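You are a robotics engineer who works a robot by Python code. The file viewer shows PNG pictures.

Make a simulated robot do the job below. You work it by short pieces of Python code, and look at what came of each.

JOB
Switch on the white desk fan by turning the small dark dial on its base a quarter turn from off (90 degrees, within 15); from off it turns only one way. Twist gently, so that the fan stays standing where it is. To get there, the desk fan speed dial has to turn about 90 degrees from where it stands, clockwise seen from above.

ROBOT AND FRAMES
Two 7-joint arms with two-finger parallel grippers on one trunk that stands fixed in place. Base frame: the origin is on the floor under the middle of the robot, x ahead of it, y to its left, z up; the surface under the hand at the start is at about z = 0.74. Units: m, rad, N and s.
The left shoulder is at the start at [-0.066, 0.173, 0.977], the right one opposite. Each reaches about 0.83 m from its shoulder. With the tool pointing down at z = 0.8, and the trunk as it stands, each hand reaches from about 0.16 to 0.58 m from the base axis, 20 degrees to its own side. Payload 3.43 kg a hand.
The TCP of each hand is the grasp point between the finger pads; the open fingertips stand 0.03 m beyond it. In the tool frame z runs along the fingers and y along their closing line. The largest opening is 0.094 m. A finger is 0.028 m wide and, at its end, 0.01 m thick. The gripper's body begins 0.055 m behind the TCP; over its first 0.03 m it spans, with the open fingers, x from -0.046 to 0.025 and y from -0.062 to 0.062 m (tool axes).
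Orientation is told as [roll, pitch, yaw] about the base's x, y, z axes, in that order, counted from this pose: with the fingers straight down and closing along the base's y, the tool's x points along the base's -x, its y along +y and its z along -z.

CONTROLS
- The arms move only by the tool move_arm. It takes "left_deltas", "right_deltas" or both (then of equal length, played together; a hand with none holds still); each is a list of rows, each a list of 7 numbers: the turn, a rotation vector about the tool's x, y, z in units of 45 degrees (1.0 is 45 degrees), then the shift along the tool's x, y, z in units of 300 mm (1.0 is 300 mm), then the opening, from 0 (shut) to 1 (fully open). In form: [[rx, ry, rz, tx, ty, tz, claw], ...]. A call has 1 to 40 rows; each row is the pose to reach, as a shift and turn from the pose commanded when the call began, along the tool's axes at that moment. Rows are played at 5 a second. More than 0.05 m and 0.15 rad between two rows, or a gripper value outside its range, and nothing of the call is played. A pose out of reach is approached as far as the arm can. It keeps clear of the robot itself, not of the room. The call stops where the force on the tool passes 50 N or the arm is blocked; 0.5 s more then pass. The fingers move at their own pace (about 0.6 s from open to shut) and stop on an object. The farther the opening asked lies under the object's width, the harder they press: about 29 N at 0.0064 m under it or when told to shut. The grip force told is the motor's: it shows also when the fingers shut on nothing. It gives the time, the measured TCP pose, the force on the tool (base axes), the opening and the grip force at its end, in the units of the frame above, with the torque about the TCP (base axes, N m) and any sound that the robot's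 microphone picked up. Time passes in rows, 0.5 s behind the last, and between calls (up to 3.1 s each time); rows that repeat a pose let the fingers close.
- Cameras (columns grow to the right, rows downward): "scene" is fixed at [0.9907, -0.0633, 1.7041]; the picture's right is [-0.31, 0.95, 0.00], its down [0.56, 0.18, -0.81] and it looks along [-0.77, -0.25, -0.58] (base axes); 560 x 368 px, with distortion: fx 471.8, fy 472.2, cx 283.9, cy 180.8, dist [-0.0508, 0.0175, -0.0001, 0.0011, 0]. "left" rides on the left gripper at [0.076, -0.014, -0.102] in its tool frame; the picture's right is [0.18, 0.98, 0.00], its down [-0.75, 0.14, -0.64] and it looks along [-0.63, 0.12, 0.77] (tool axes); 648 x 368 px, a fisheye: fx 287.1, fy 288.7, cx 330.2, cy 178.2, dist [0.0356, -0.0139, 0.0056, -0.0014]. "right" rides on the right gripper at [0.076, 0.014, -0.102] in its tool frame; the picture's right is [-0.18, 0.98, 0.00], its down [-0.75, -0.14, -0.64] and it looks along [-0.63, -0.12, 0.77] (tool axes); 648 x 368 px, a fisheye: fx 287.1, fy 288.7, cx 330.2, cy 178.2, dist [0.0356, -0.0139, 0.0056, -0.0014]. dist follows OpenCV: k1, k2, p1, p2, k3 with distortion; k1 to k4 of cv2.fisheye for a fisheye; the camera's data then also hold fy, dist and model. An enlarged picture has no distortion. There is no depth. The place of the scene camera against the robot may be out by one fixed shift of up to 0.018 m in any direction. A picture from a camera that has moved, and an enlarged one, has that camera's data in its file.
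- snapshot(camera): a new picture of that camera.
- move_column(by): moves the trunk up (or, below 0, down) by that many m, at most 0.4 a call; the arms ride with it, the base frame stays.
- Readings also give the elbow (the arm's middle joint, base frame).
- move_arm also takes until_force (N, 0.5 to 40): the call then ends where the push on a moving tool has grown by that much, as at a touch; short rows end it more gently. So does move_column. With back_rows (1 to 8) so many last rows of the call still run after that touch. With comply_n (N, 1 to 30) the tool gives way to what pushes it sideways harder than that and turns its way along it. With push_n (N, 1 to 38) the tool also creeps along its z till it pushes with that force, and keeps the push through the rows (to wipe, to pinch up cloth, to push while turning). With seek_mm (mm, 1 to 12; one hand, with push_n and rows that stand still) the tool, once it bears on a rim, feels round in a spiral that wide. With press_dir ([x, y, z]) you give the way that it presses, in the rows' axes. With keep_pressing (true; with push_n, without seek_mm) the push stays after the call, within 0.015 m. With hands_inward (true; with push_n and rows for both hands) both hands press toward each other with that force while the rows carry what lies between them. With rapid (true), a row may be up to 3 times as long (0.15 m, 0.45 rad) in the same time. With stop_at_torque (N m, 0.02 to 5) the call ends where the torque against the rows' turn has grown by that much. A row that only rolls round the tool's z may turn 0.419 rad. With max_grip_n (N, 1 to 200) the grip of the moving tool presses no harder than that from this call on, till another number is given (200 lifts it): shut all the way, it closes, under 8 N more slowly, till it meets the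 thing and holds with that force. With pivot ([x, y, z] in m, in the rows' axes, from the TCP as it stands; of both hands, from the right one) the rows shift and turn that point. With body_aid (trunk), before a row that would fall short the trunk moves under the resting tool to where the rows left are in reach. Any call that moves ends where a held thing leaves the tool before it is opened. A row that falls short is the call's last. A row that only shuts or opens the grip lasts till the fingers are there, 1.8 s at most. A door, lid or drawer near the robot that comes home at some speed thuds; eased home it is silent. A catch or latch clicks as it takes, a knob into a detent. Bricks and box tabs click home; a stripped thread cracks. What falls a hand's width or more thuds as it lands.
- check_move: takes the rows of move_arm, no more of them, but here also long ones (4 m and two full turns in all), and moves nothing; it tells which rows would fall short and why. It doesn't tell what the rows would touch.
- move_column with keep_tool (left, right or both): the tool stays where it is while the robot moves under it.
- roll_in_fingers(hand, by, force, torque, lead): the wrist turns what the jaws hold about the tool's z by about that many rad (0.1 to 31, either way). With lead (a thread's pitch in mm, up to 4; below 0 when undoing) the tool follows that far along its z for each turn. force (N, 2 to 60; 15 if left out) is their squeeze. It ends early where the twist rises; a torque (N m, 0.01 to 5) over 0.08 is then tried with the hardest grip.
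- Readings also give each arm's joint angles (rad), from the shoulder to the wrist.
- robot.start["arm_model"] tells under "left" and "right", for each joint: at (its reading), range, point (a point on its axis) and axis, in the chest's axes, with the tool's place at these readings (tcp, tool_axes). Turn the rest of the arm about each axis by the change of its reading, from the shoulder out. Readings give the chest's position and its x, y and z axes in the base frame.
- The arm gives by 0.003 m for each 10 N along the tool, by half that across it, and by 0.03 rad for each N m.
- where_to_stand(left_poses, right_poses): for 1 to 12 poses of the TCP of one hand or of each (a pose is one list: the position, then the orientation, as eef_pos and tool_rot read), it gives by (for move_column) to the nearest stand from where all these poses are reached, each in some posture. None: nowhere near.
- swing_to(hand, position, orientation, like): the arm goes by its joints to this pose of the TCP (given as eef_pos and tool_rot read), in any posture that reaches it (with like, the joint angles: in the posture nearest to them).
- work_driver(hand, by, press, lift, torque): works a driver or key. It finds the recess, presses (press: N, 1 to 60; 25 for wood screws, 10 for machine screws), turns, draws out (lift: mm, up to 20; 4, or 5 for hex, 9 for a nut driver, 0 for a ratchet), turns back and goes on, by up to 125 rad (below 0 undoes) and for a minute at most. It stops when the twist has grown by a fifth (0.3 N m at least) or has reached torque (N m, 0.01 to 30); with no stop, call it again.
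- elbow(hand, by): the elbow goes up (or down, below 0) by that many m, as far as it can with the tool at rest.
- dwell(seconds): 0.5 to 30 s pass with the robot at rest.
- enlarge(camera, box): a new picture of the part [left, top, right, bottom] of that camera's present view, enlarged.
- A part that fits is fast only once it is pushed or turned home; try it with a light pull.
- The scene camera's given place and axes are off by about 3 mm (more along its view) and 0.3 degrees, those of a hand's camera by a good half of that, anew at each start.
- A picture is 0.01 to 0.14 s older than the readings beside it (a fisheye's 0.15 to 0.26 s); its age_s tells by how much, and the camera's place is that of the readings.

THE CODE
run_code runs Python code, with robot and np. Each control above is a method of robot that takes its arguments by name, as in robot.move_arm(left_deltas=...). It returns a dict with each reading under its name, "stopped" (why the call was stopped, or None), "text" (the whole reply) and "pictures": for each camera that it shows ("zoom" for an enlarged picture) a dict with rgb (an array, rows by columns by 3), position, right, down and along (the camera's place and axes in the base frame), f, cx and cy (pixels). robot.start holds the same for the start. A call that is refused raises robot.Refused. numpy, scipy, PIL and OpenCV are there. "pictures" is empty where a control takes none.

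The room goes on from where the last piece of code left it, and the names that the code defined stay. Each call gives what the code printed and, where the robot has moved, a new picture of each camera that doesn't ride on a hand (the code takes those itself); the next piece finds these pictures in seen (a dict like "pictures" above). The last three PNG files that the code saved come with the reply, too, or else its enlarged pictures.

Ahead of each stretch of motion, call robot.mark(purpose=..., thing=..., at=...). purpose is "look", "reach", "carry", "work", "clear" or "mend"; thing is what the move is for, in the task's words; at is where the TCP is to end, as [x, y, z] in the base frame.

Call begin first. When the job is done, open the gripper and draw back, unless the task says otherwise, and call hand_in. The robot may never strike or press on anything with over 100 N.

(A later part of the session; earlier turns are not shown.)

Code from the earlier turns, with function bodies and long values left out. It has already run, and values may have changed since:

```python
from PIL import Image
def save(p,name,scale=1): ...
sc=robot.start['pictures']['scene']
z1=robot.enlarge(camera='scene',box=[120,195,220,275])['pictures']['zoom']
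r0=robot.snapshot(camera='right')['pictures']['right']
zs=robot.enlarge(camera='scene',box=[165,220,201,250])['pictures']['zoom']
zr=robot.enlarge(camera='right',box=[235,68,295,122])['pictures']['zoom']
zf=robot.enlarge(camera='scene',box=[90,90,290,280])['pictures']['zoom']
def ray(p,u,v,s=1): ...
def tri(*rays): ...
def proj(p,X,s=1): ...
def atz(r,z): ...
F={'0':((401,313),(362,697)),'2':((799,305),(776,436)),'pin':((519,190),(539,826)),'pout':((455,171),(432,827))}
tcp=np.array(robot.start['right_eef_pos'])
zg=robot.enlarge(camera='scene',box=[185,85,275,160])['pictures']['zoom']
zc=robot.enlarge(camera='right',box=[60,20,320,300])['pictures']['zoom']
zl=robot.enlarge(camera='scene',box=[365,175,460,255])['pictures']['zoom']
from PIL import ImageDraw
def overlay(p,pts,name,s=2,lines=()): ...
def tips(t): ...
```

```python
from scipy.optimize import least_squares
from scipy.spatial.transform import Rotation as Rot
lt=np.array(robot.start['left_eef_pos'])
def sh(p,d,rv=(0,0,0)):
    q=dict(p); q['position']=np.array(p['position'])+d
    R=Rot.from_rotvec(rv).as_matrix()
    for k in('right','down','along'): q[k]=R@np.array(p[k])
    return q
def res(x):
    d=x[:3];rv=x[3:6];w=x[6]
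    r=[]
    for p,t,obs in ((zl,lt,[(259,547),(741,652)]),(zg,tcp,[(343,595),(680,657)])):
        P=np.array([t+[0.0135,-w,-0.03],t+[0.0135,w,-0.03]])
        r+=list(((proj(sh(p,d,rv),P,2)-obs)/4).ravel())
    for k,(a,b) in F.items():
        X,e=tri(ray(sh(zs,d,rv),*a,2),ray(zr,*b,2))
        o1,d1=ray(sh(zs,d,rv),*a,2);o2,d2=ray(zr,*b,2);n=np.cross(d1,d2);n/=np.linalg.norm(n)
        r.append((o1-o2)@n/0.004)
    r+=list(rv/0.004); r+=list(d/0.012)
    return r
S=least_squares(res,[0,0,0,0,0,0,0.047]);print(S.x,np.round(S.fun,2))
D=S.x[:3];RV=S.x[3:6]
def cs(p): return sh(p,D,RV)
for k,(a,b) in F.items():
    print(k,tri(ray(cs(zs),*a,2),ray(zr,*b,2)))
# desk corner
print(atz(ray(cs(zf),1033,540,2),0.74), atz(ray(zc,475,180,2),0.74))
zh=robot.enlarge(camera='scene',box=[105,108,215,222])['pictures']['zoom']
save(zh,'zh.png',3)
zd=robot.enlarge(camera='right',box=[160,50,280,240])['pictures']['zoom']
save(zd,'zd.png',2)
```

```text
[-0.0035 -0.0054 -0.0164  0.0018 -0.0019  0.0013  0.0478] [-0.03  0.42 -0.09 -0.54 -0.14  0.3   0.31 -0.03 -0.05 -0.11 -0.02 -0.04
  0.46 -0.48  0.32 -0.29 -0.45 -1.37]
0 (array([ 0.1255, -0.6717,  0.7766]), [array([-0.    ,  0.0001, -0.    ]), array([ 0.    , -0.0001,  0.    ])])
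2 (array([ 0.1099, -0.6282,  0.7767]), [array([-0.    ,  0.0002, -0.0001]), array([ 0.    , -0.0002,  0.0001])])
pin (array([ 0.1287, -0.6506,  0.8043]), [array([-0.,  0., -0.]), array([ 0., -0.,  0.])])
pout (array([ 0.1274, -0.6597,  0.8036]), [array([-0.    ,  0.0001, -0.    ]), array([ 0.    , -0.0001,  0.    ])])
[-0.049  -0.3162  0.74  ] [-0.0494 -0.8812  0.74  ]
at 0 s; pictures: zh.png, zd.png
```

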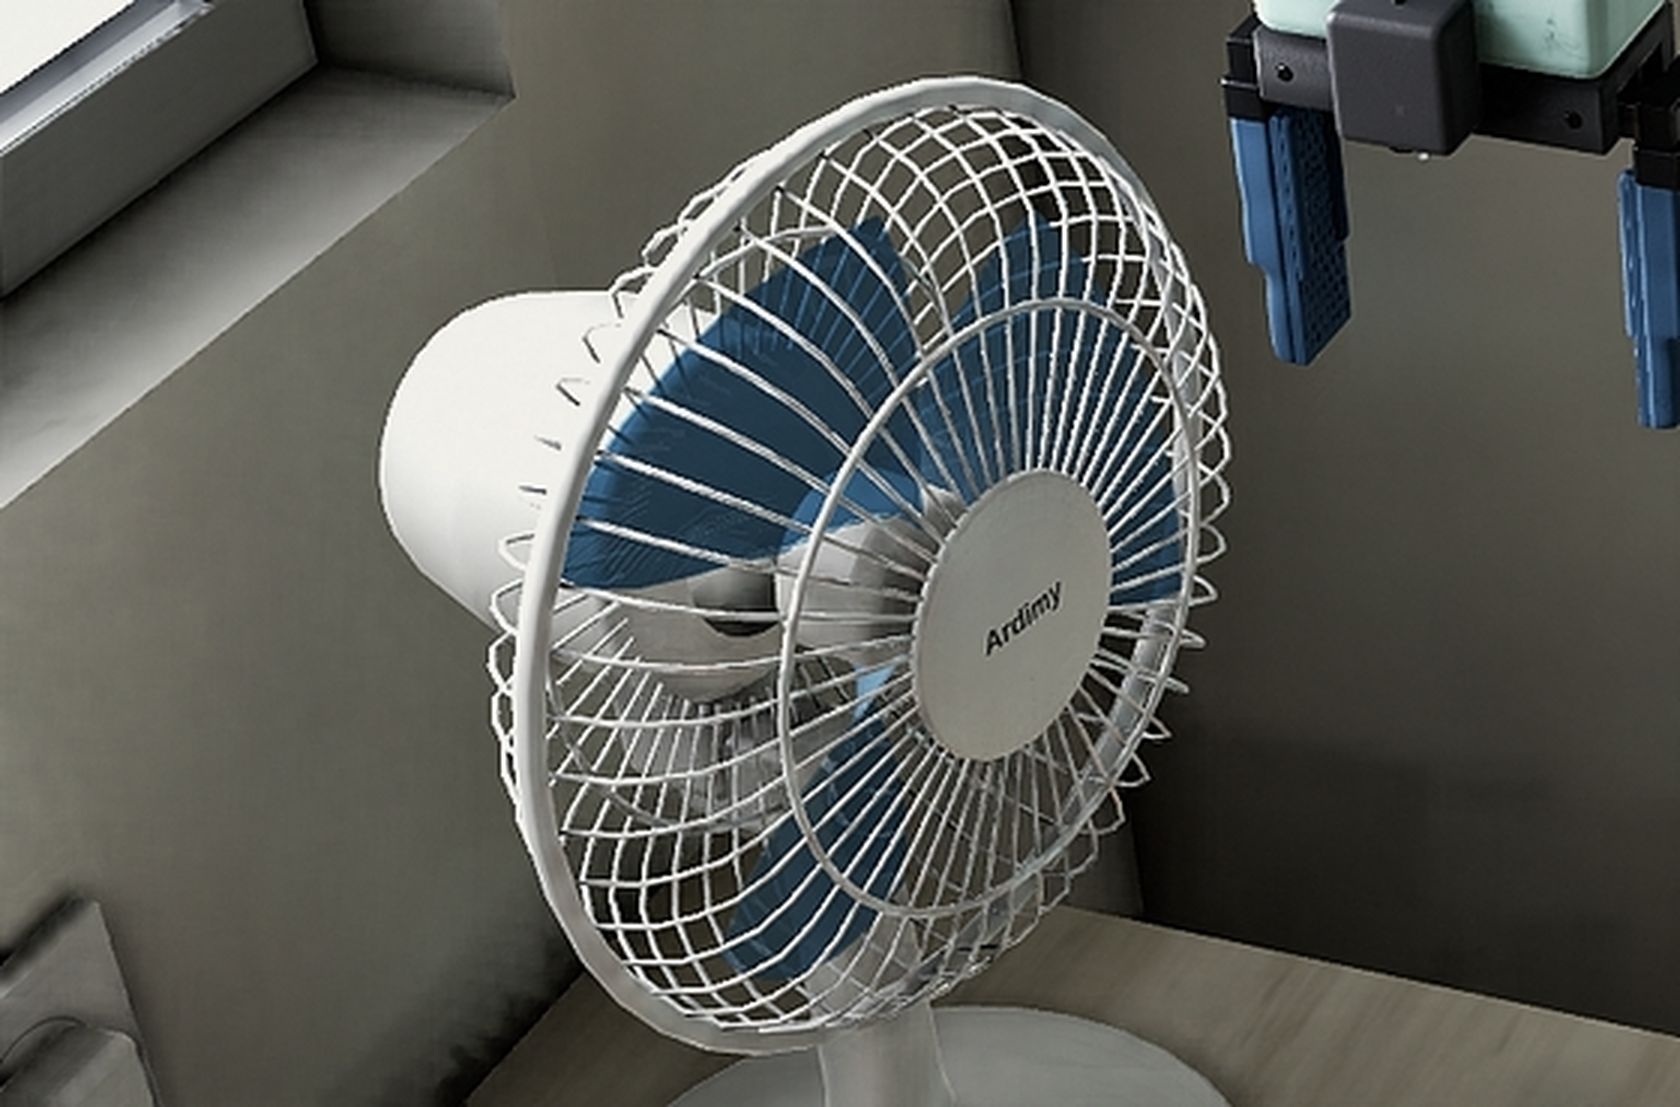

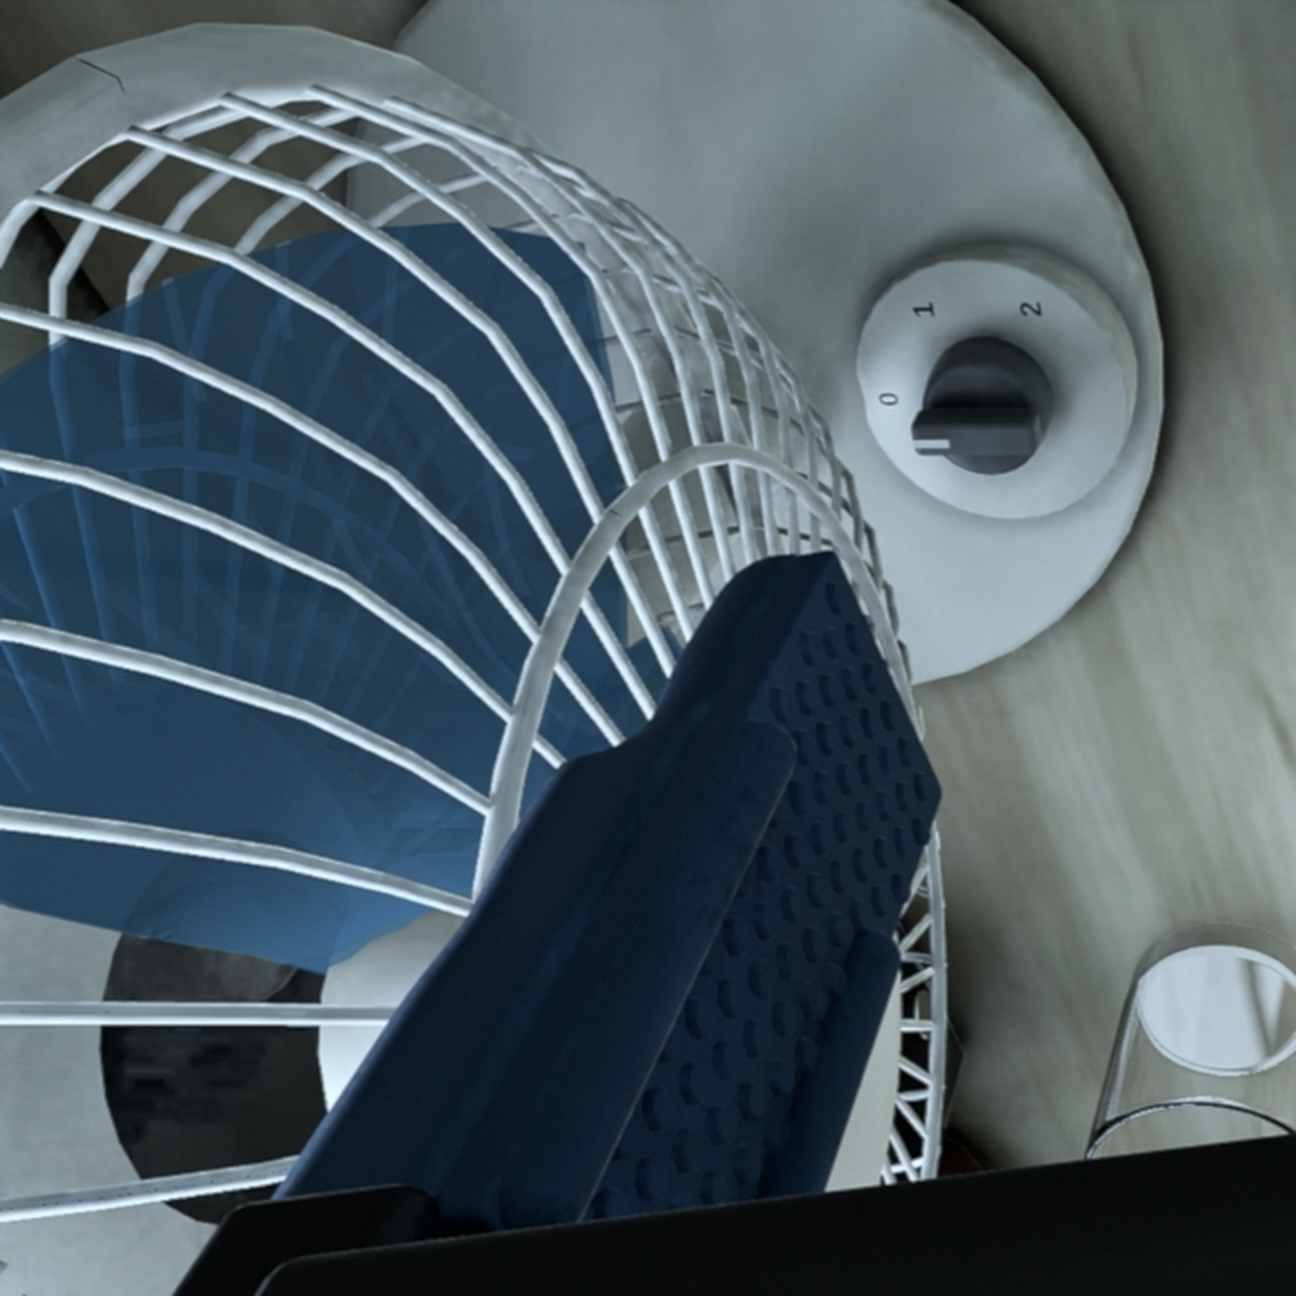

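```python
obs={'rim':[(cs(zh),3,[(960,90),(850,128),(760,190),(680,270),(610,375),(562,480),(535,600),(532,720),(545,830),(585,930),(650,1005),(740,1040),(1040,105),(1110,155)]),
            (zc,2,[(740,335),(650,358),(560,425),(490,515),(440,640),(410,800),(410,960),(440,1100),(490,1220)])],
     'ring':[(cs(zh),3,[(1050,302),(960,335),(890,400),(840,480),(805,570),(785,680),(795,790),(840,880),(920,915),(1020,880),(1110,790),(1170,670),(1195,540),(1185,430),(1140,335)]),
            (zd,2,[(494,860),(512,760),(545,650),(600,535),(660,475),(715,455),(770,470),(820,510),(860,580),(890,650),(935,900),(938,1000),(935,1120)])],
     'badge':[(cs(zh),3,[(1045,468),(980,495),(935,570),(913,660),(935,735),(985,762),(1050,730),(1100,650),(1114,570),(1095,495)])]}
def axis(yaw,pit): return np.array([np.sin(yaw)*np.cos(pit),np.cos(yaw)*np.cos(pit),np.sin(pit)])
def circ(c,n,r,N=720):
    a=np.cross(n,[0,0,1.]) if abs(n[2])<0.9 else np.cross(n,[1.,0,0]); a/=np.linalg.norm(a); b=np.cross(n,a)
    t=np.linspace(0,2*np.pi,N+1)
    return c+r*(np.cos(t)[:,None]*a+np.sin(t)[:,None]*b)
def cdist(p,s,pts,C):
    out=[]
    for u,v in pts:
        o,d=ray(p,u,v,s); Q=C-o; Q=Q-np.outer(Q@d,d)
        A=Q[:-1];B=Q[1:]-A; t=np.clip(-(A*B).sum(1)/((B*B).sum(1)+1e-15),0,1)
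        out.append(np.linalg.norm(A+t[:,None]*B,axis=1).min())
    return out
def cres(x):
    c=x[:3];n=axis(x[3],x[4]);r=[]
    for k,(off,rad) in {'rim':(0,x[5]),'ring':(x[6],x[7]),'badge':(x[8],x[9])}.items():
        C=circ(c+off*n,n,rad)
        for p,s,pts in obs[k]: r+=cdist(p,s,pts,C)
    return np.array(r)*1000
SC=least_squares(cres,[0.12,-0.69,0.98,0.18,0,0.12,0.04,0.07,0.05,0.035],x_scale=0.01)
print(SC.x,np.round(SC.fun,1))
cc=SC.x[:3];cn=axis(*SC.x[3:5]);print(cc,cn,cc+cn*SC.x[8])
L=[circ(cc,cn,SC.x[5],72),circ(cc+cn*SC.x[6],cn,SC.x[7],72),circ(cc+cn*SC.x[8],cn,SC.x[9],72)]
overlay(cs(zh),[],'zh.png',2,L);overlay(zc,[],'zc.png',2,L)
```

```text
[ 0.1252 -0.6716  1.0045  0.1786  0.0044  0.1307  0.037   0.0835  0.0423
  0.0405] [0.4 1.9 1.7 0.3 0.8 1.7 1.1 0.3 0.3 0.6 0.2 0.1 0.6 0.7 0.6 0.2 0.3 0.9
 0.6 0.2 0.  0.4 0.4 0.  0.2 0.4 0.  0.2 0.3 0.6 0.2 0.6 0.5 1.1 0.9 0.1
 0.7 0.4 0.1 0.  0.1 0.3 0.  0.4 1.  0.5 0.9 0.4 0.1 0.1 0.3 0.4 0.9 0.1
 0.4 0.5 0.2 0.4 0.5 0.  0.3]
[ 0.1252 -0.6716  1.0045] [0.1777 0.9841 0.0044] [ 0.1327 -0.6299  1.0047]
at 0 s; pictures: zh.png, zc.png
```

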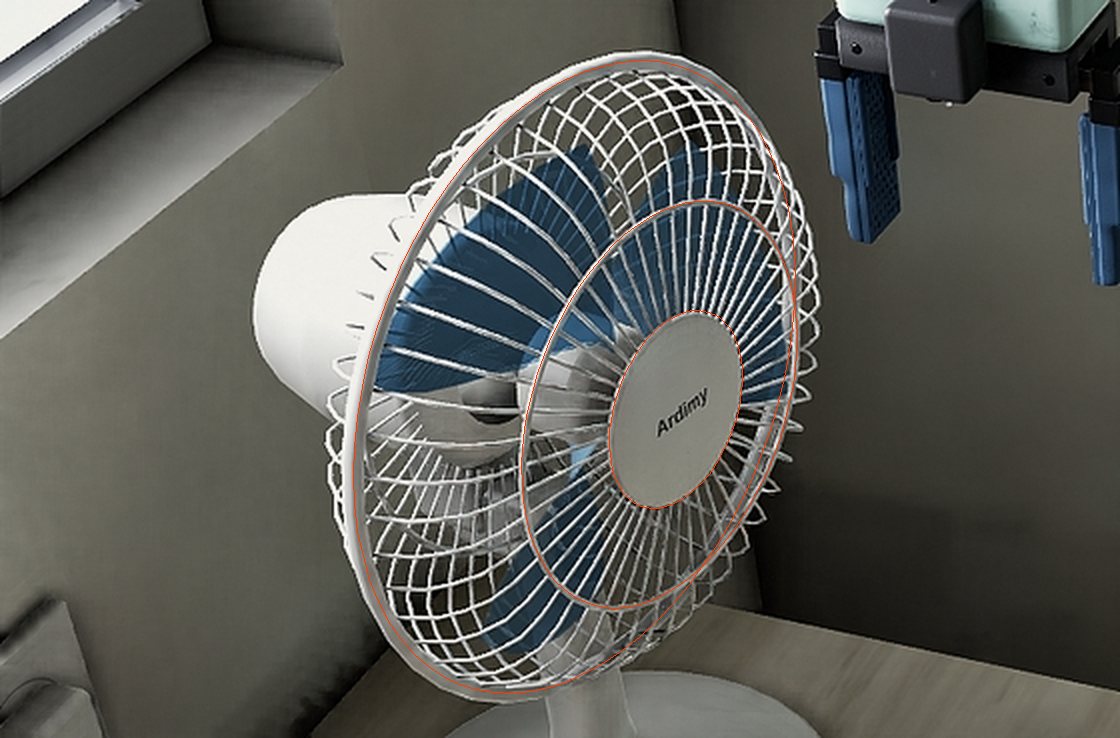

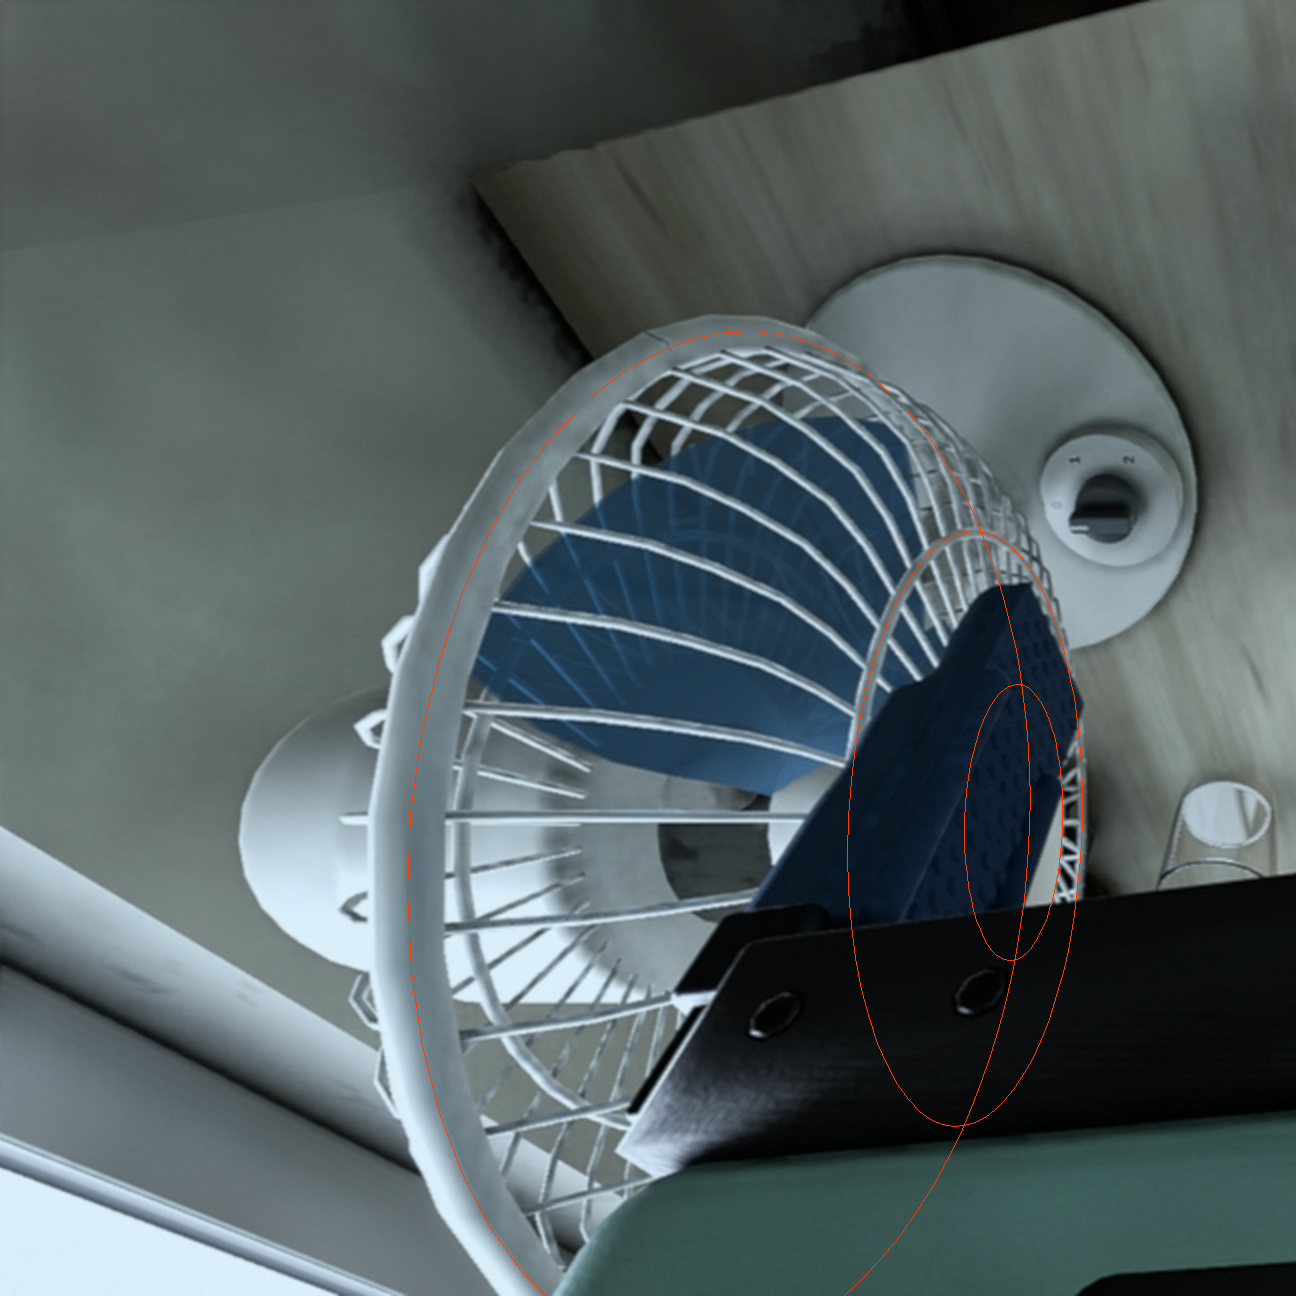

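```python
Z=np.array([0,0,1.])
obsd={'plate':[(cs(zs),2,[(283,430),(300,500),(360,562),(440,592),(530,600),(640,586),(740,553),(830,490),(880,420),(890,350),(860,270),(780,215),(680,192)]),
               (zr,2,[(600,291),(500,305),(400,355),(320,440),(272,570),(310,780),(400,905),(520,990),(700,1044),(850,1020),(960,960),(1040,840),(1062,720),(1030,580),(960,460),(860,375),(740,315)])],
      'bot':[(cs(zs),2,[(455,432),(490,465),(560,479),(630,468),(690,438),(722,390)]),
             (zr,2,[(630,515),(560,532),(700,526),(770,565),(820,625),(844,700),(836,765)])],
      'top':[(cs(zs),2,[(452,345),(480,368),(540,380),(610,370),(670,340)]),
             (zr,2,[(620,594),(550,606),(495,650),(690,607),(745,645),(780,700),(660,917),(590,903),(535,870),(730,902),(780,860)])]}
def dres(x):
    r=[]
    for k,(z,rad) in {'plate':(x[2],x[3]),'bot':(x[2],x[4]),'top':(x[5],x[6])}.items():
        C=circ(np.array([x[0],x[1],z]),Z,rad)
        for p,s,pts in obsd[k]: r+=cdist(p,s,pts,C)
    return np.array(r)*1000
SD=least_squares(dres,[0.129,-0.646,0.777,0.033,0.016,0.793,0.014],x_scale=0.01);print(SD.x,np.round(SD.fun,1))
print('glass',tri(ray(cs(sc),137,307),ray(zc,1225,815,2)))
print('glass rim',[atz(ray(cs(sc),131,286),z) for z in (0.82,0.83,0.84)])
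print('speaker',[atz(ray(cs(sc),*uv),0.74) for uv in ((100,302),(117,280),(72,297))])
zk=robot.enlarge(camera='scene',box=[190,25,300,125])['pictures']['zoom'];save(zk,'zk.png',2)
zq=robot.enlarge(camera='scene',box=[40,195,240,335])['pictures']['zoom'];save(zq,'zq.png',2)
Rt0=np.diag([-1.,1,-1])
cam=tcp+Rt0@np.array([0.076,0.014,-0.102])
print(proj(cs(zk),[cam,tcp+[0,0,0.055],tcp+[0,0,0.085],tcp+[0,0,0.135],tcp+[0,0,0.205]],2))
overlay(cs(zk),[cam,tcp+[0,0,0.055],tcp+[0,0,0.085],tcp+[0,0,0.135],tcp+[0,0,0.205]],'zk.png')
```

```text
[ 0.13   -0.6452  0.7757  0.0347  0.0154  0.7906  0.0146] [0.1 0.2 0.6 0.4 0.1 0.1 0.2 0.3 0.4 0.2 0.6 0.5 0.2 0.1 0.  0.2 0.3 0.2
 0.2 0.1 0.3 0.  0.4 0.  0.2 0.1 0.3 0.1 0.3 0.3 0.2 0.  0.4 0.4 0.  0.2
 0.1 0.3 0.1 0.2 0.2 0.1 0.2 0.2 0.2 0.1 0.2 0.2 0.  0.1 0.3 0.4 0.2 0.5
 0.1 0.1 0.1 0.  0.2]
glass (array([ 0.3771, -0.6508,  0.7503]), [array([-0.    ,  0.0001, -0.    ]), array([ 0.    , -0.0001,  0.    ])])
glass rim [array([ 0.3718, -0.6558,  0.82  ]), array([ 0.3788, -0.649 ,  0.83  ]), array([ 0.3859, -0.6422,  0.84  ])]
speaker [array([ 0.387 , -0.7559,  0.74  ]), array([ 0.3088, -0.7573,  0.74  ]), array([ 0.3966, -0.835 ,  0.74  ])]
[[529.2219 460.0497]
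 [412.132  675.2526]
 [405.5441 594.6067]
 [394.1016 454.5335]
 [377.0307 245.5623]]
at 0 s; pictures: zq.png, zk.png
```

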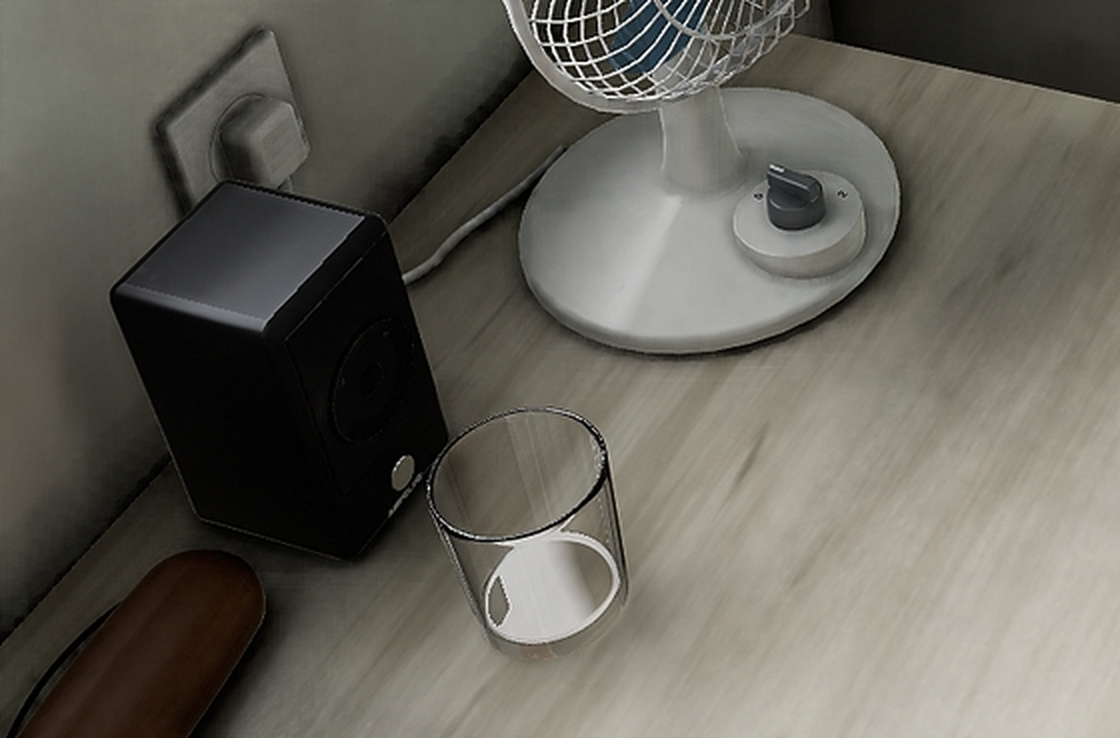

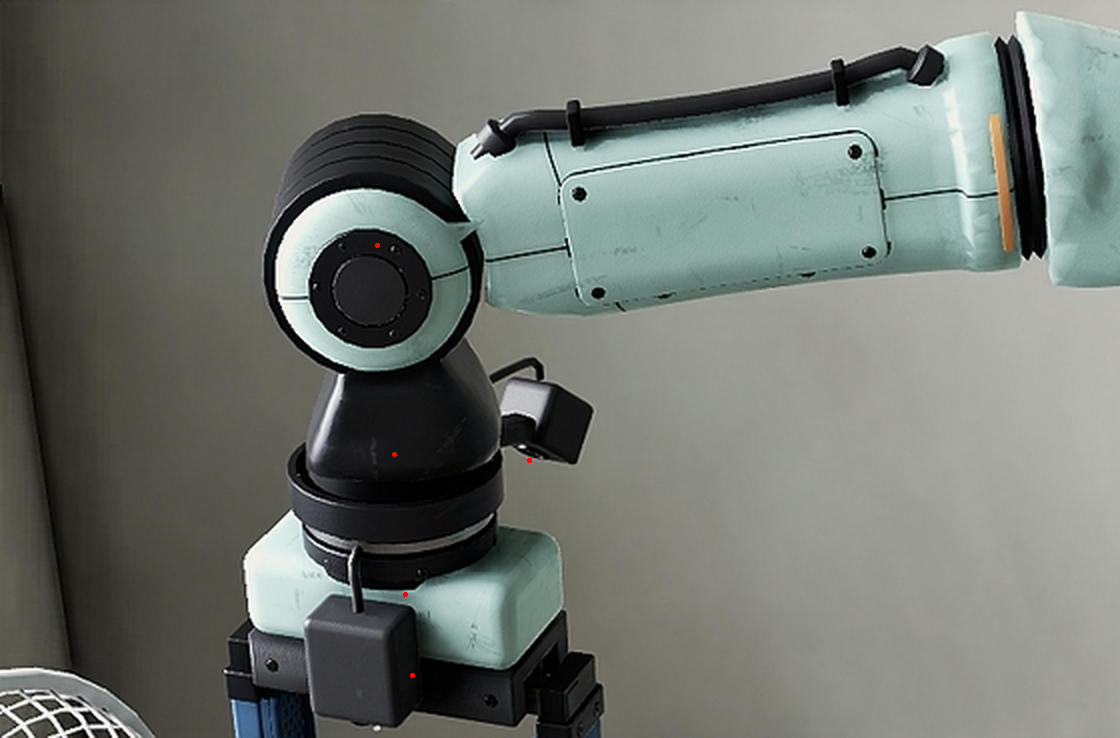

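```python
dial=np.array([0.130,-0.6452,0.7757])
AZ=np.degrees(np.arctan2(cn[1],cn[0]))
def Rtool(az,th):
    a=np.radians(az);t=np.radians(th)
    h=np.array([np.cos(a),np.sin(a),0])
    z=-(h*np.sin(t)+Z*np.cos(t)); x=h*np.cos(t)-Z*np.sin(t)
    return np.stack([x,np.cross(z,x),z],1)
def rpy(R): return Rot.from_matrix(R@Rt0.T).as_euler('xyz')
def fromrpy(e): return Rot.from_euler('xyz',e).as_matrix()@Rt0
def grasp(az,th,over=0.005,clear=0.004,d=None):
    d=dial if d is None else d
    R=Rtool(az,th);a=np.radians(az);h=np.array([np.cos(a),np.sin(a),0])
    corner=d+Z*clear-h*over
    return corner-R@np.array([0.014,0,0.03]),R
def box(x0,x1,y0,y1,z0,z1,st=0.004):
    g=np.meshgrid(*[np.linspace(a,b,max(2,int((b-a)/st)+1)) for a,b in((x0,x1),(y0,y1),(z0,z1))]);return np.stack([q.ravel() for q in g],1)
def cyl(r,z0,z1):
    t,z=np.meshgrid(np.linspace(0,2*np.pi,48),np.linspace(z0,z1,15));return np.stack([r*np.cos(t).ravel(),r*np.sin(t).ravel(),z.ravel()],1)
def hand(w):
    h=w/2
    return {'fing':np.vstack([box(-.014,.014,h,h+.01,-.0,.03),box(-.014,.014,-h-.01,-h,0,.03),box(-.016,.016,h,h+.015,-.075,.003),box(-.016,.016,-h-.015,-h,-.075,.003)]),
     'body':box(-.027,.027,-.055,.055,-.105,-.055),'box':box(-.048,-.02,-.018,.018,-.102,-.055),'wrist':np.vstack([cyl(.04,-.16,-.10),cyl(.058,-.25,-.16)]),
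     'cam':box(.06,.108,-.005,.035,-.14,-.094)}
pr=np.array([[0,0.044],[0.04,0.044],[0.0835,0.040],[0.105,0.034],[0.122,0.022],[0.134,0.006],[0.134,-0.006],[0.122,-0.03],[0.09,-0.05]])
prf=np.vstack([np.linspace(a,b,20) for a,b in zip(pr[:-1],pr[1:])])
from scipy.spatial import cKDTree
kd=cKDTree(prf)
from matplotlib.path import Path as MP
```

```text
Traceback (most recent call last):
  File "code8", line 29, in <module>
    from matplotlib.path import Path as MP
ModuleNotFoundError: No module named 'matplotlib'
at 0 s; pictures: none, as the robot has not moved
```

```python
def cage_d(P):
    Q=P-cc;a=Q@cn;r=np.linalg.norm(Q-np.outer(a,cn),axis=1)
    d=kd.query(np.stack([r,a],1))[0]
    ins=(r<0.134)&(a<np.interp(r,pr[:6,0],pr[:6,1]))&(a>-0.03)
    return np.where(ins,-d,d)
def glass_d(P):
    r=np.linalg.norm(P[:,:2]-[0.378,-0.65],axis=1)-0.042;z=P[:,2]-0.835
    return np.hypot(np.maximum(r,0),np.maximum(z,0))
def clr(p,R,w):
    H={k:p+v@R.T for k,v in hand(w).items()}
    o={k:round(float(cage_d(v).min())*1000) for k,v in H.items()}
    o['desk']=round((H['cam'][:,2].min()-0.742)*1000);o['glass']=round(min(glass_d(v).min() for v in H.values())*1000)
    return o
for th in (45,50,55,60):
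    for ph in (60,45,0,-30,-45):
        print(th,ph,clr(*grasp(AZ+ph,th),0.045))
def rows_from(p0,R0,poses,claws):
    out=[]
    for (p,R),c in zip(poses,claws):
        out.append([*(Rot.from_matrix(R0.T@R).as_rotvec()/(np.pi/4)),*(R0.T@(p-p0)/0.3),float(c)])
    return [[float(x) for x in r] for r in out]
R0=fromrpy(robot.start['right_tool_rot'])
for th in (50,55,60):
    p,R=grasp(AZ+50,th)
    poses=[(p-R[:,2]*0.07,R),(p,R)]+[grasp(AZ+50-a,th) for a in (15,30,45,60,75,90,100)]
    print(th,robot.check_move(right_deltas=rows_from(tcp,R0,poses,[0.5]*len(poses)))['text'])
```

```text
45 60 {'fing': 14, 'body': -3, 'box': -5, 'wrist': 5, 'cam': 95, 'desk': 59, 'glass': 167}
45 45 {'fing': 24, 'body': 10, 'box': 0, 'wrist': 17, 'cam': 107, 'desk': 59, 'glass': 165}
45 0 {'fing': 43, 'body': 33, 'box': 12, 'wrist': 37, 'cam': 126, 'desk': 59, 'glass': 149}
45 -30 {'fing': 32, 'body': 21, 'box': 5, 'wrist': 28, 'cam': 111, 'desk': 59, 'glass': 111}
45 -45 {'fing': 24, 'body': 10, 'box': 0, 'wrist': 17, 'cam': 99, 'desk': 59, 'glass': 70}
50 60 {'fing': 23, 'body': 8, 'box': 2, 'wrist': 16, 'cam': 106, 'desk': 45, 'glass': 168}
50 45 {'fing': 32, 'body': 18, 'box': 7, 'wrist': 27, 'cam': 116, 'desk': 45, 'glass': 166}
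50 0 {'fing': 50, 'body': 41, 'box': 21, 'wrist': 49, 'cam': 135, 'desk': 45, 'glass': 149}
50 -30 {'fing': 40, 'body': 29, 'box': 12, 'wrist': 39, 'cam': 121, 'desk': 45, 'glass': 106}
50 -45 {'fing': 32, 'body': 18, 'box': 7, 'wrist': 27, 'cam': 110, 'desk': 45, 'glass': 69}
55 60 {'fing': 31, 'body': 18, 'box': 8, 'wrist': 26, 'cam': 115, 'desk': 32, 'glass': 170}
55 45 {'fing': 39, 'body': 26, 'box': 14, 'wrist': 38, 'cam': 126, 'desk': 32, 'glass': 167}
55 0 {'fing': 54, 'body': 49, 'box': 29, 'wrist': 61, 'cam': 144, 'desk': 32, 'glass': 149}
55 -30 {'fing': 45, 'body': 36, 'box': 21, 'wrist': 49, 'cam': 130, 'desk': 32, 'glass': 103}
55 -45 {'fing': 39, 'body': 26, 'box': 14, 'wrist': 38, 'cam': 120, 'desk': 32, 'glass': 69}
60 60 {'fing': 38, 'body': 27, 'box': 15, 'wrist': 36, 'cam': 125, 'desk': 18, 'glass': 171}
60 45 {'fing': 45, 'body': 34, 'box': 22, 'wrist': 50, 'cam': 135, 'desk': 18, 'glass': 169}
60 0 {'fing': 57, 'body': 57, 'box': 38, 'wrist': 73, 'cam': 153, 'desk': 18, 'glass': 149}
60 -30 {'fing': 50, 'body': 44, 'box': 29, 'wrist': 60, 'cam': 139, 'desk': 18, 'glass': 101}
60 -45 {'fing': 45, 'body': 34, 'box': 22, 'wrist': 50, 'cam': 129, 'desk': 18, 'glass': 65}
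50 every row is in reach
55 every row is in reach
60 every row is in reach
at 0 s; pictures: scene
```

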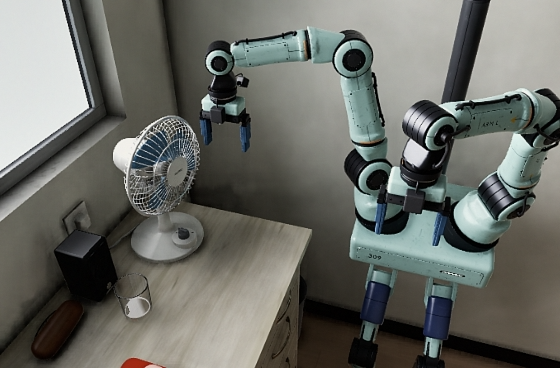

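```python
zn=robot.enlarge(camera='scene',box=[145,205,205,255])['pictures']['zoom']
obsb=[(cs(z1),1,[(100,215),(110,255),(150,292),(230,313),(300,305),(370,275),(420,225),(436,170)]),
      (zc,2,[(860,272),(950,254),(1040,272),(1130,335),(1180,410),(1197,500)])]
def bres(x):
    C=circ(np.array([x[0],x[1],0.744]),Z,x[2]);r=[]
    for p,s,pts in obsb: r+=cdist(p,s,pts,C)
    return np.array(r)*1000
SB=least_squares(bres,[0.12,-0.7,0.1],x_scale=0.01);print(SB.x,np.round(SB.fun,1))
nh=np.array([cn[0],cn[1],0]);nh/=np.linalg.norm(nh);lat=np.cross(nh,Z)
print('base centre rel dial',(np.r_[SB.x[:2],0]-dial)@nh,(np.r_[SB.x[:2],0]-dial)@lat)
for uv in [(224,100),(277,85),(226,140),(285,120),(225,163),(298,140),(250,92),(255,130),(262,152)]:
    o,d=ray(cs(z1),*uv);t=((dial-o)@lat)/(d@lat);X=o+t*d;print(uv,X,(X-dial)@nh)
TH=58;PH0=45
pg,Rg=grasp(AZ+PH0,TH);print(pg,rpy(Rg))
def fing_lines(p,R,w):
    L=[]
    for s in(-1,1):
        for y in (w/2,w/2+.01):
            L.append([p+R@np.array([x,s*y,z]) for x,z in((-.014,-.04),(-.014,.03),(.014,.03),(.014,-.04))])
    return L
overlay(cs(zn),[],'zn.png',2,fing_lines(pg,Rg,0.045)+[circ(dial-nh*0.072+Z*0.006,Z,0.023,36),circ(dial-nh*0.076+Z*0.03,Z,0.018,36)])
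overlay(zd,[],'zd.png',2,fing_lines(pg,Rg,0.045)+[circ(dial-nh*0.072+Z*0.006,Z,0.023,36)])
```

```text
[ 0.1181 -0.7092  0.1059] [0.2 0.5 0.4 0.9 0.9 0.5 1.1 1.  0.5 0.6 0.6 0.9 0.5 0.6]
base centre rel dial -0.06513771939382923 -0.0002903946947992264
(224, 100) [ 0.114  -0.7339  0.8108] -0.09018390173076571
(277, 85) [ 0.1225 -0.6869  0.8419] -0.04234313959398929
(226, 140) [ 0.113  -0.7394  0.7752] -0.0956914511204762
(285, 120) [ 0.1227 -0.6856  0.8143] -0.04104330651024457
(225, 163) [ 0.1121 -0.7445  0.7534] -0.10088945473397123
(298, 140) [ 0.1241 -0.6778  0.8013] -0.03314993999951219
(250, 92) [ 0.1182 -0.7104  0.8268] -0.06628050385403332
(255, 130) [ 0.1179 -0.7125  0.7949] -0.0683595207864868
(262, 152) [ 0.1183 -0.7101  0.7775] -0.06599779579436324
[ 0.1226 -0.6345  0.8075] [-0.     -1.0123 -0.964 ]
at 0 s; pictures: zn.png, zd.png
```

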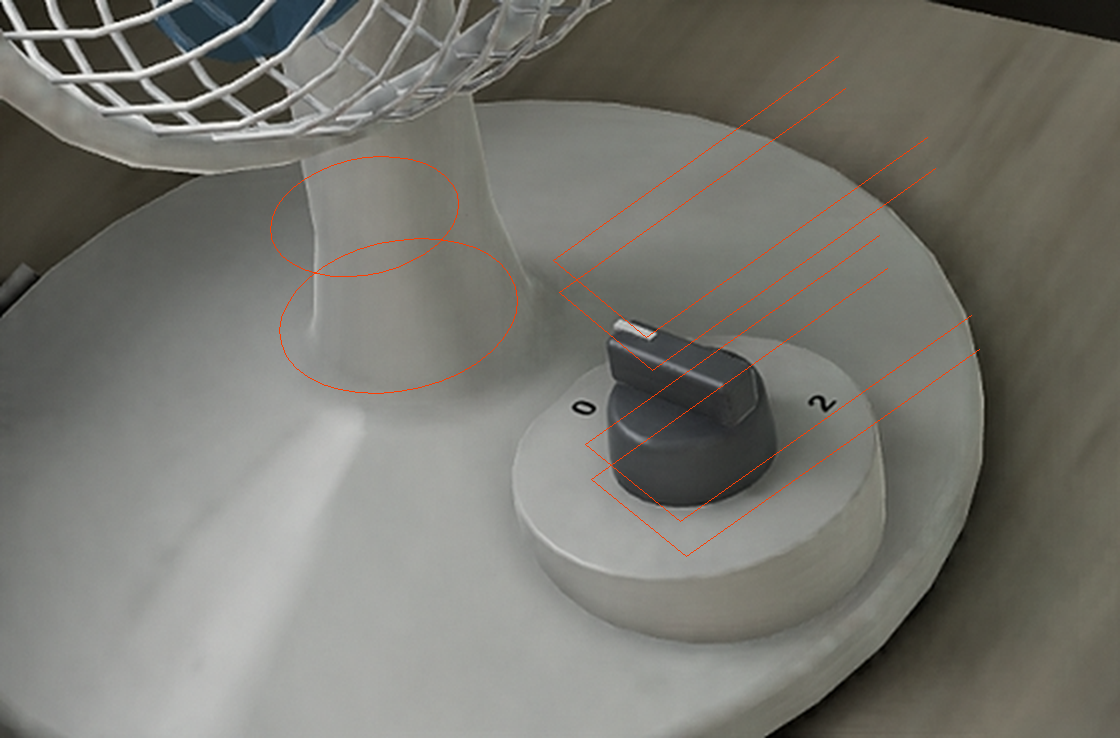

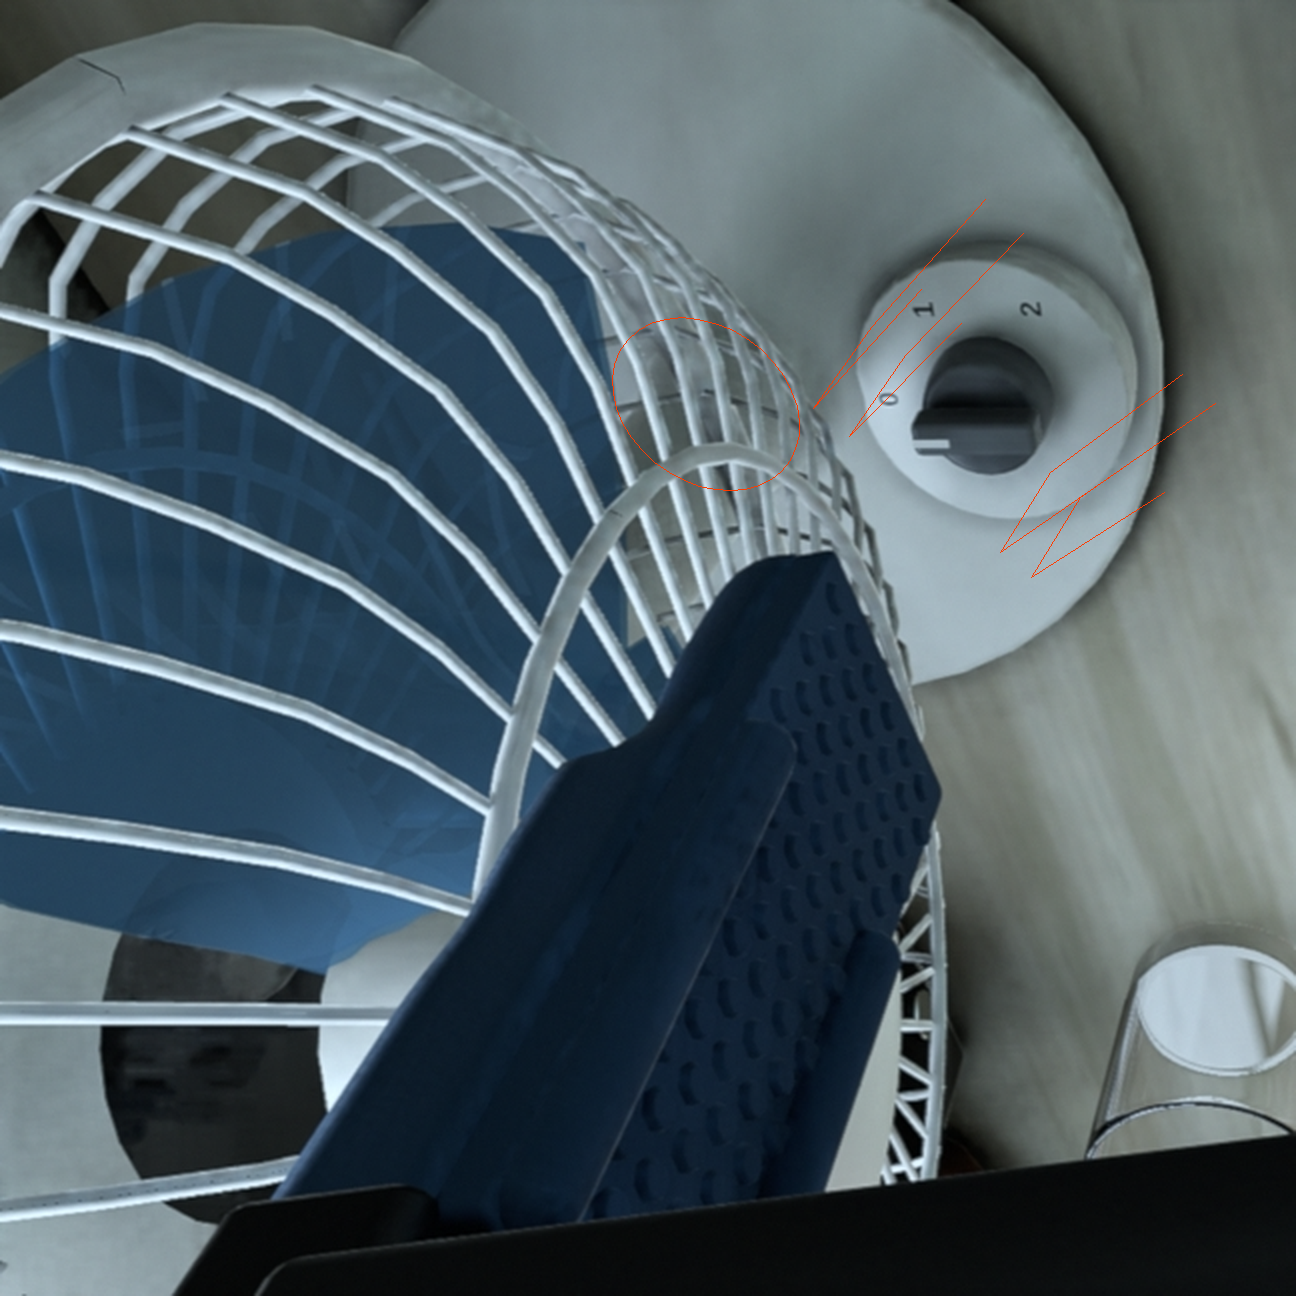

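```python
from scipy.spatial.transform import Slerp
ppre=pg-Rg[:,2]*0.055
def ease(N): 
    t=np.arange(1,N+1)/N; return t*t*(3-2*t)
def bez(P,s):
    return (1-s)**3*P[0]+3*(1-s)**2*s*P[1]+3*(1-s)*s*s*P[2]+s**3*P[3]
B=[tcp,tcp+[0.01,0.0,-0.09],ppre+[-0.02,0.05,0.05],ppre]
sl=Slerp([0,1],Rot.from_matrix([R0,Rg]))
ss=ease(18)
poses=[(bez(B,s),sl(s).as_matrix()) for s in ss]
W=0.046
ws=[0.094+(W-0.094)*min(1,(i+1)/8) for i in range(len(ss))]
for (p,R),w in zip(poses,ws): print(p,clr(p,R,w))
rows1=rows_from(tcp,R0,poses,[w/0.094 for w in ws])
print(robot.check_move(right_deltas=rows1)['text'])
print(max(Rot.from_matrix(a[1].T@b[1]).magnitude() for a,b in zip(poses[:-1],poses[1:])))
am=robot.start['arm_model']['right']
CP=np.array(robot.start['chest position']);CA=np.array(robot.start['chest axes']).T
def fk(q):
    R=np.eye(3);t=np.zeros(3);pts=[]
    for i in range(7):
        a=np.array(am['axis'][i]);p=np.array(am['point'][i]);pts.append(CP+CA@(R@p+t))
        Ri=Rot.from_rotvec(a/np.linalg.norm(a)*(q[i]-am['at'][i])).as_matrix()
        t=t+R@(p-Ri@p);R=R@Ri
    return CP+CA@(R@np.array(am['tcp'])+t),CA@R@np.array(am['tool_axes']).T,np.array(pts)
def ik(p,R,q):
    rg=np.array(am['range'])
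    def f(x):
        a,b,_=fk(x);return np.r_[(a-p)*100,Rot.from_matrix(b.T@R).as_rotvec()*30,(x-q)*0.3]
    return least_squares(f,q,bounds=(rg[:,0],rg[:,1])).x
q=np.array(am['at']);print(fk(q)[:2])
for i,(p,R) in enumerate(poses+[grasp(AZ+PH0-a,TH) for a in range(0,101,10)]):
    q=ik(p,R,q)
    if i%3==2 or i>=18: print(i,q,fk(q)[2][3],fk(q)[2][5])
```

```text
[ 0.0508 -0.5259  1.0794] {'fing': 39, 'body': 62, 'box': 93, 'wrist': 102, 'cam': 144, 'desk': 430, 'glass': 352}
[ 0.0515 -0.526   1.0725] {'fing': 40, 'body': 59, 'box': 91, 'wrist': 99, 'cam': 142, 'desk': 420, 'glass': 349}
[ 0.0528 -0.5262  1.0616] {'fing': 41, 'body': 55, 'box': 88, 'wrist': 96, 'cam': 139, 'desk': 404, 'glass': 343}
[ 0.0545 -0.5269  1.0471] {'fing': 41, 'body': 50, 'box': 84, 'wrist': 91, 'cam': 136, 'desk': 383, 'glass': 335}
[ 0.0567 -0.5281  1.0297] {'fing': 42, 'body': 46, 'box': 79, 'wrist': 86, 'cam': 133, 'desk': 358, 'glass': 326}
[ 0.0594 -0.5302  1.01  ] {'fing': 42, 'body': 43, 'box': 75, 'wrist': 81, 'cam': 131, 'desk': 328, 'glass': 314}
[ 0.0624 -0.5331  0.9886] {'fing': 42, 'body': 40, 'box': 71, 'wrist': 77, 'cam': 130, 'desk': 296, 'glass': 301}
[ 0.0658 -0.5372  0.9664] {'fing': 41, 'body': 37, 'box': 67, 'wrist': 74, 'cam': 130, 'desk': 262, 'glass': 285}
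[ 0.0695 -0.5423  0.9442] {'fing': 38, 'body': 35, 'box': 63, 'wrist': 73, 'cam': 132, 'desk': 227, 'glass': 269}
[ 0.0734 -0.5485  0.9229] {'fing': 35, 'body': 35, 'box': 59, 'wrist': 73, 'cam': 135, 'desk': 194, 'glass': 254}
[ 0.0774 -0.5555  0.9031] {'fing': 33, 'body': 34, 'box': 55, 'wrist': 73, 'cam': 138, 'desk': 162, 'glass': 241}
[ 0.0814 -0.5631  0.8854] {'fing': 34, 'body': 34, 'box': 51, 'wrist': 73, 'cam': 141, 'desk': 134, 'glass': 229}
[ 0.0852 -0.571   0.8703] {'fing': 36, 'body': 37, 'box': 47, 'wrist': 74, 'cam': 144, 'desk': 109, 'glass': 219}
[ 0.0886 -0.5787  0.858 ] {'fing': 37, 'body': 40, 'box': 45, 'wrist': 74, 'cam': 147, 'desk': 89, 'glass': 212}
[ 0.0916 -0.5856  0.8486] {'fing': 40, 'body': 42, 'box': 43, 'wrist': 74, 'cam': 149, 'desk': 73, 'glass': 206}
[ 0.0939 -0.5911  0.842 ] {'fing': 42, 'body': 44, 'box': 41, 'wrist': 74, 'cam': 150, 'desk': 62, 'glass': 202}
[ 0.0954 -0.5949  0.838 ] {'fing': 43, 'body': 45, 'box': 40, 'wrist': 74, 'cam': 150, 'desk': 55, 'glass': 199}
[ 0.096  -0.5962  0.8366] {'fing': 43, 'body': 45, 'box': 40, 'wrist': 74, 'cam': 150, 'desk': 53, 'glass': 199}
every row is in reach
0.11344291186135234
(array([ 0.0499, -0.5248,  1.0822]), array([[-1.    , -0.0001, -0.    ],
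       [-0.0001,  1.    ,  0.0001],
       [ 0.    ,  0.0001, -1.    ]]))
2 [ 0.9494 -0.3045 -0.2459  1.6978  0.0058  1.2972 -1.173 ] [-0.0605 -0.237   1.2947] [ 0.0388 -0.5184  1.266 ]
5 [ 0.9495 -0.3491 -0.299   1.9453  0.1472  0.9443 -1.1404] [-0.0702 -0.2257  1.2968] [ 0.0138 -0.4992  1.2075]
8 [ 0.7858 -0.3304 -0.4938  2.2125  0.4854  0.4625 -1.2999] [-0.0817 -0.2414  1.2935] [-0.0081 -0.476   1.1221]
11 [-0.1545 -0.5711 -1.2293  2.3802  0.6288 -0.1842 -1.437 ] [-0.1838 -0.322   1.2399] [-0.0149 -0.4591  1.0336]
14 [-0.5205 -0.9012 -1.4652  2.4159  0.3944 -0.6293 -1.3299] [-0.2424 -0.3874  1.1448] [-0.0086 -0.4533  0.9691]
17 [-0.6131 -1.0149 -1.5238  2.4058  0.2945 -0.764  -1.2914] [-0.2519 -0.4056  1.1056] [-0.0032 -0.4533  0.9453]
18 [-0.7943 -1.0594 -1.6319  2.229   0.2764 -0.7494 -1.3249] [-0.2265 -0.4379  1.0726] [ 0.0234 -0.4916  0.9161]
19 [-0.8812 -1.0449 -1.6347  2.2525  0.3603 -0.9906 -1.2513] [-0.2051 -0.4509  1.0687] [ 0.0517 -0.4755  0.9161]
20 [-0.9857 -1.036  -1.6413  2.2429  0.4553 -1.2131 -1.1768] [-0.1795 -0.4642  1.0621] [ 0.0824 -0.4645  0.9161]
21 [-1.0977 -1.0367 -1.6495  2.2009  0.555  -1.4122 -1.105 ] [-0.1518 -0.4758  1.0528] [ 0.1145 -0.4589  0.9161]
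22 [-1.2088 -1.0479 -1.6572  2.1294  0.6518 -1.5864 -1.0378] [-0.1241 -0.4848  1.0413] [ 0.147  -0.4591  0.9161]
23 [-1.3133 -1.0677 -1.6632  2.0323  0.7397 -1.737  -0.9757] [-0.0975 -0.4908  1.0285] [ 0.1791 -0.4649  0.9161]
24 [-1.4093 -1.0931 -1.667   1.9136  0.816  -1.8659 -0.9189] [-0.0726 -0.494   1.0153] [ 0.2097 -0.4761  0.9161]
25 [-1.4971 -1.1213 -1.6682  1.7764  0.8797 -1.9756 -0.8671] [-0.0492 -0.4949  1.0024] [ 0.2378 -0.4925  0.9161]
26 [-1.5885 -1.0821 -1.7418  1.6225  1.017  -2.0071 -0.7744] [-0.0215 -0.4915  1.0089] [ 0.2627 -0.5136  0.9161]
27 [-1.6862 -1.0348 -1.8534  1.4524  1.1781 -2.0071 -0.6958] [ 0.0065 -0.4852  1.0175] [ 0.2835 -0.5386  0.9161]
28 [-1.7884 -1.0082 -1.9793  1.2635  1.3319 -2.0071 -0.6502] [ 0.0333 -0.4773  1.0203] [ 0.2997 -0.5669  0.9161]
at 0 s; pictures: scene
```

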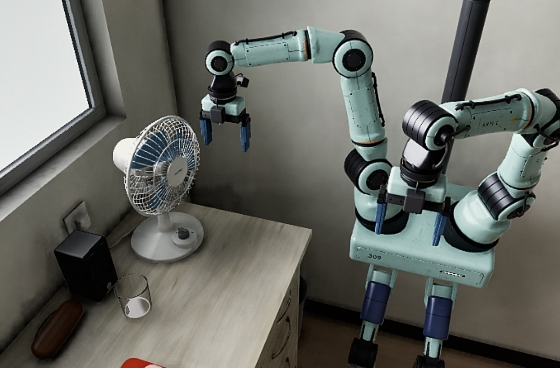

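```python
zw=robot.enlarge(camera='scene',box=[290,270,560,368])['pictures']['zoom'];save(zw,'zw.png',2)
for uv in ((330,322),(400,338),(500,360)): print(atz(ray(cs(sc),*uv),0))
r=robot.check_move(right_deltas=rows1+rows_from(tcp,R0,[grasp(AZ+PH0-a,TH) for a in range(0,101,5)],[0.4]*21));print({k:v for k,v in r.items() if k!='pictures'})
```

```text
[-0.3032 -0.2759  0.    ]
[-0.3132  0.0238 -0.    ]
[-0.3288  0.4246  0.    ]
{'stopped': None, 'text': 'every row is in reach', 'every row is in reach': ''}
at 0 s; pictures: scene, zw.png
```

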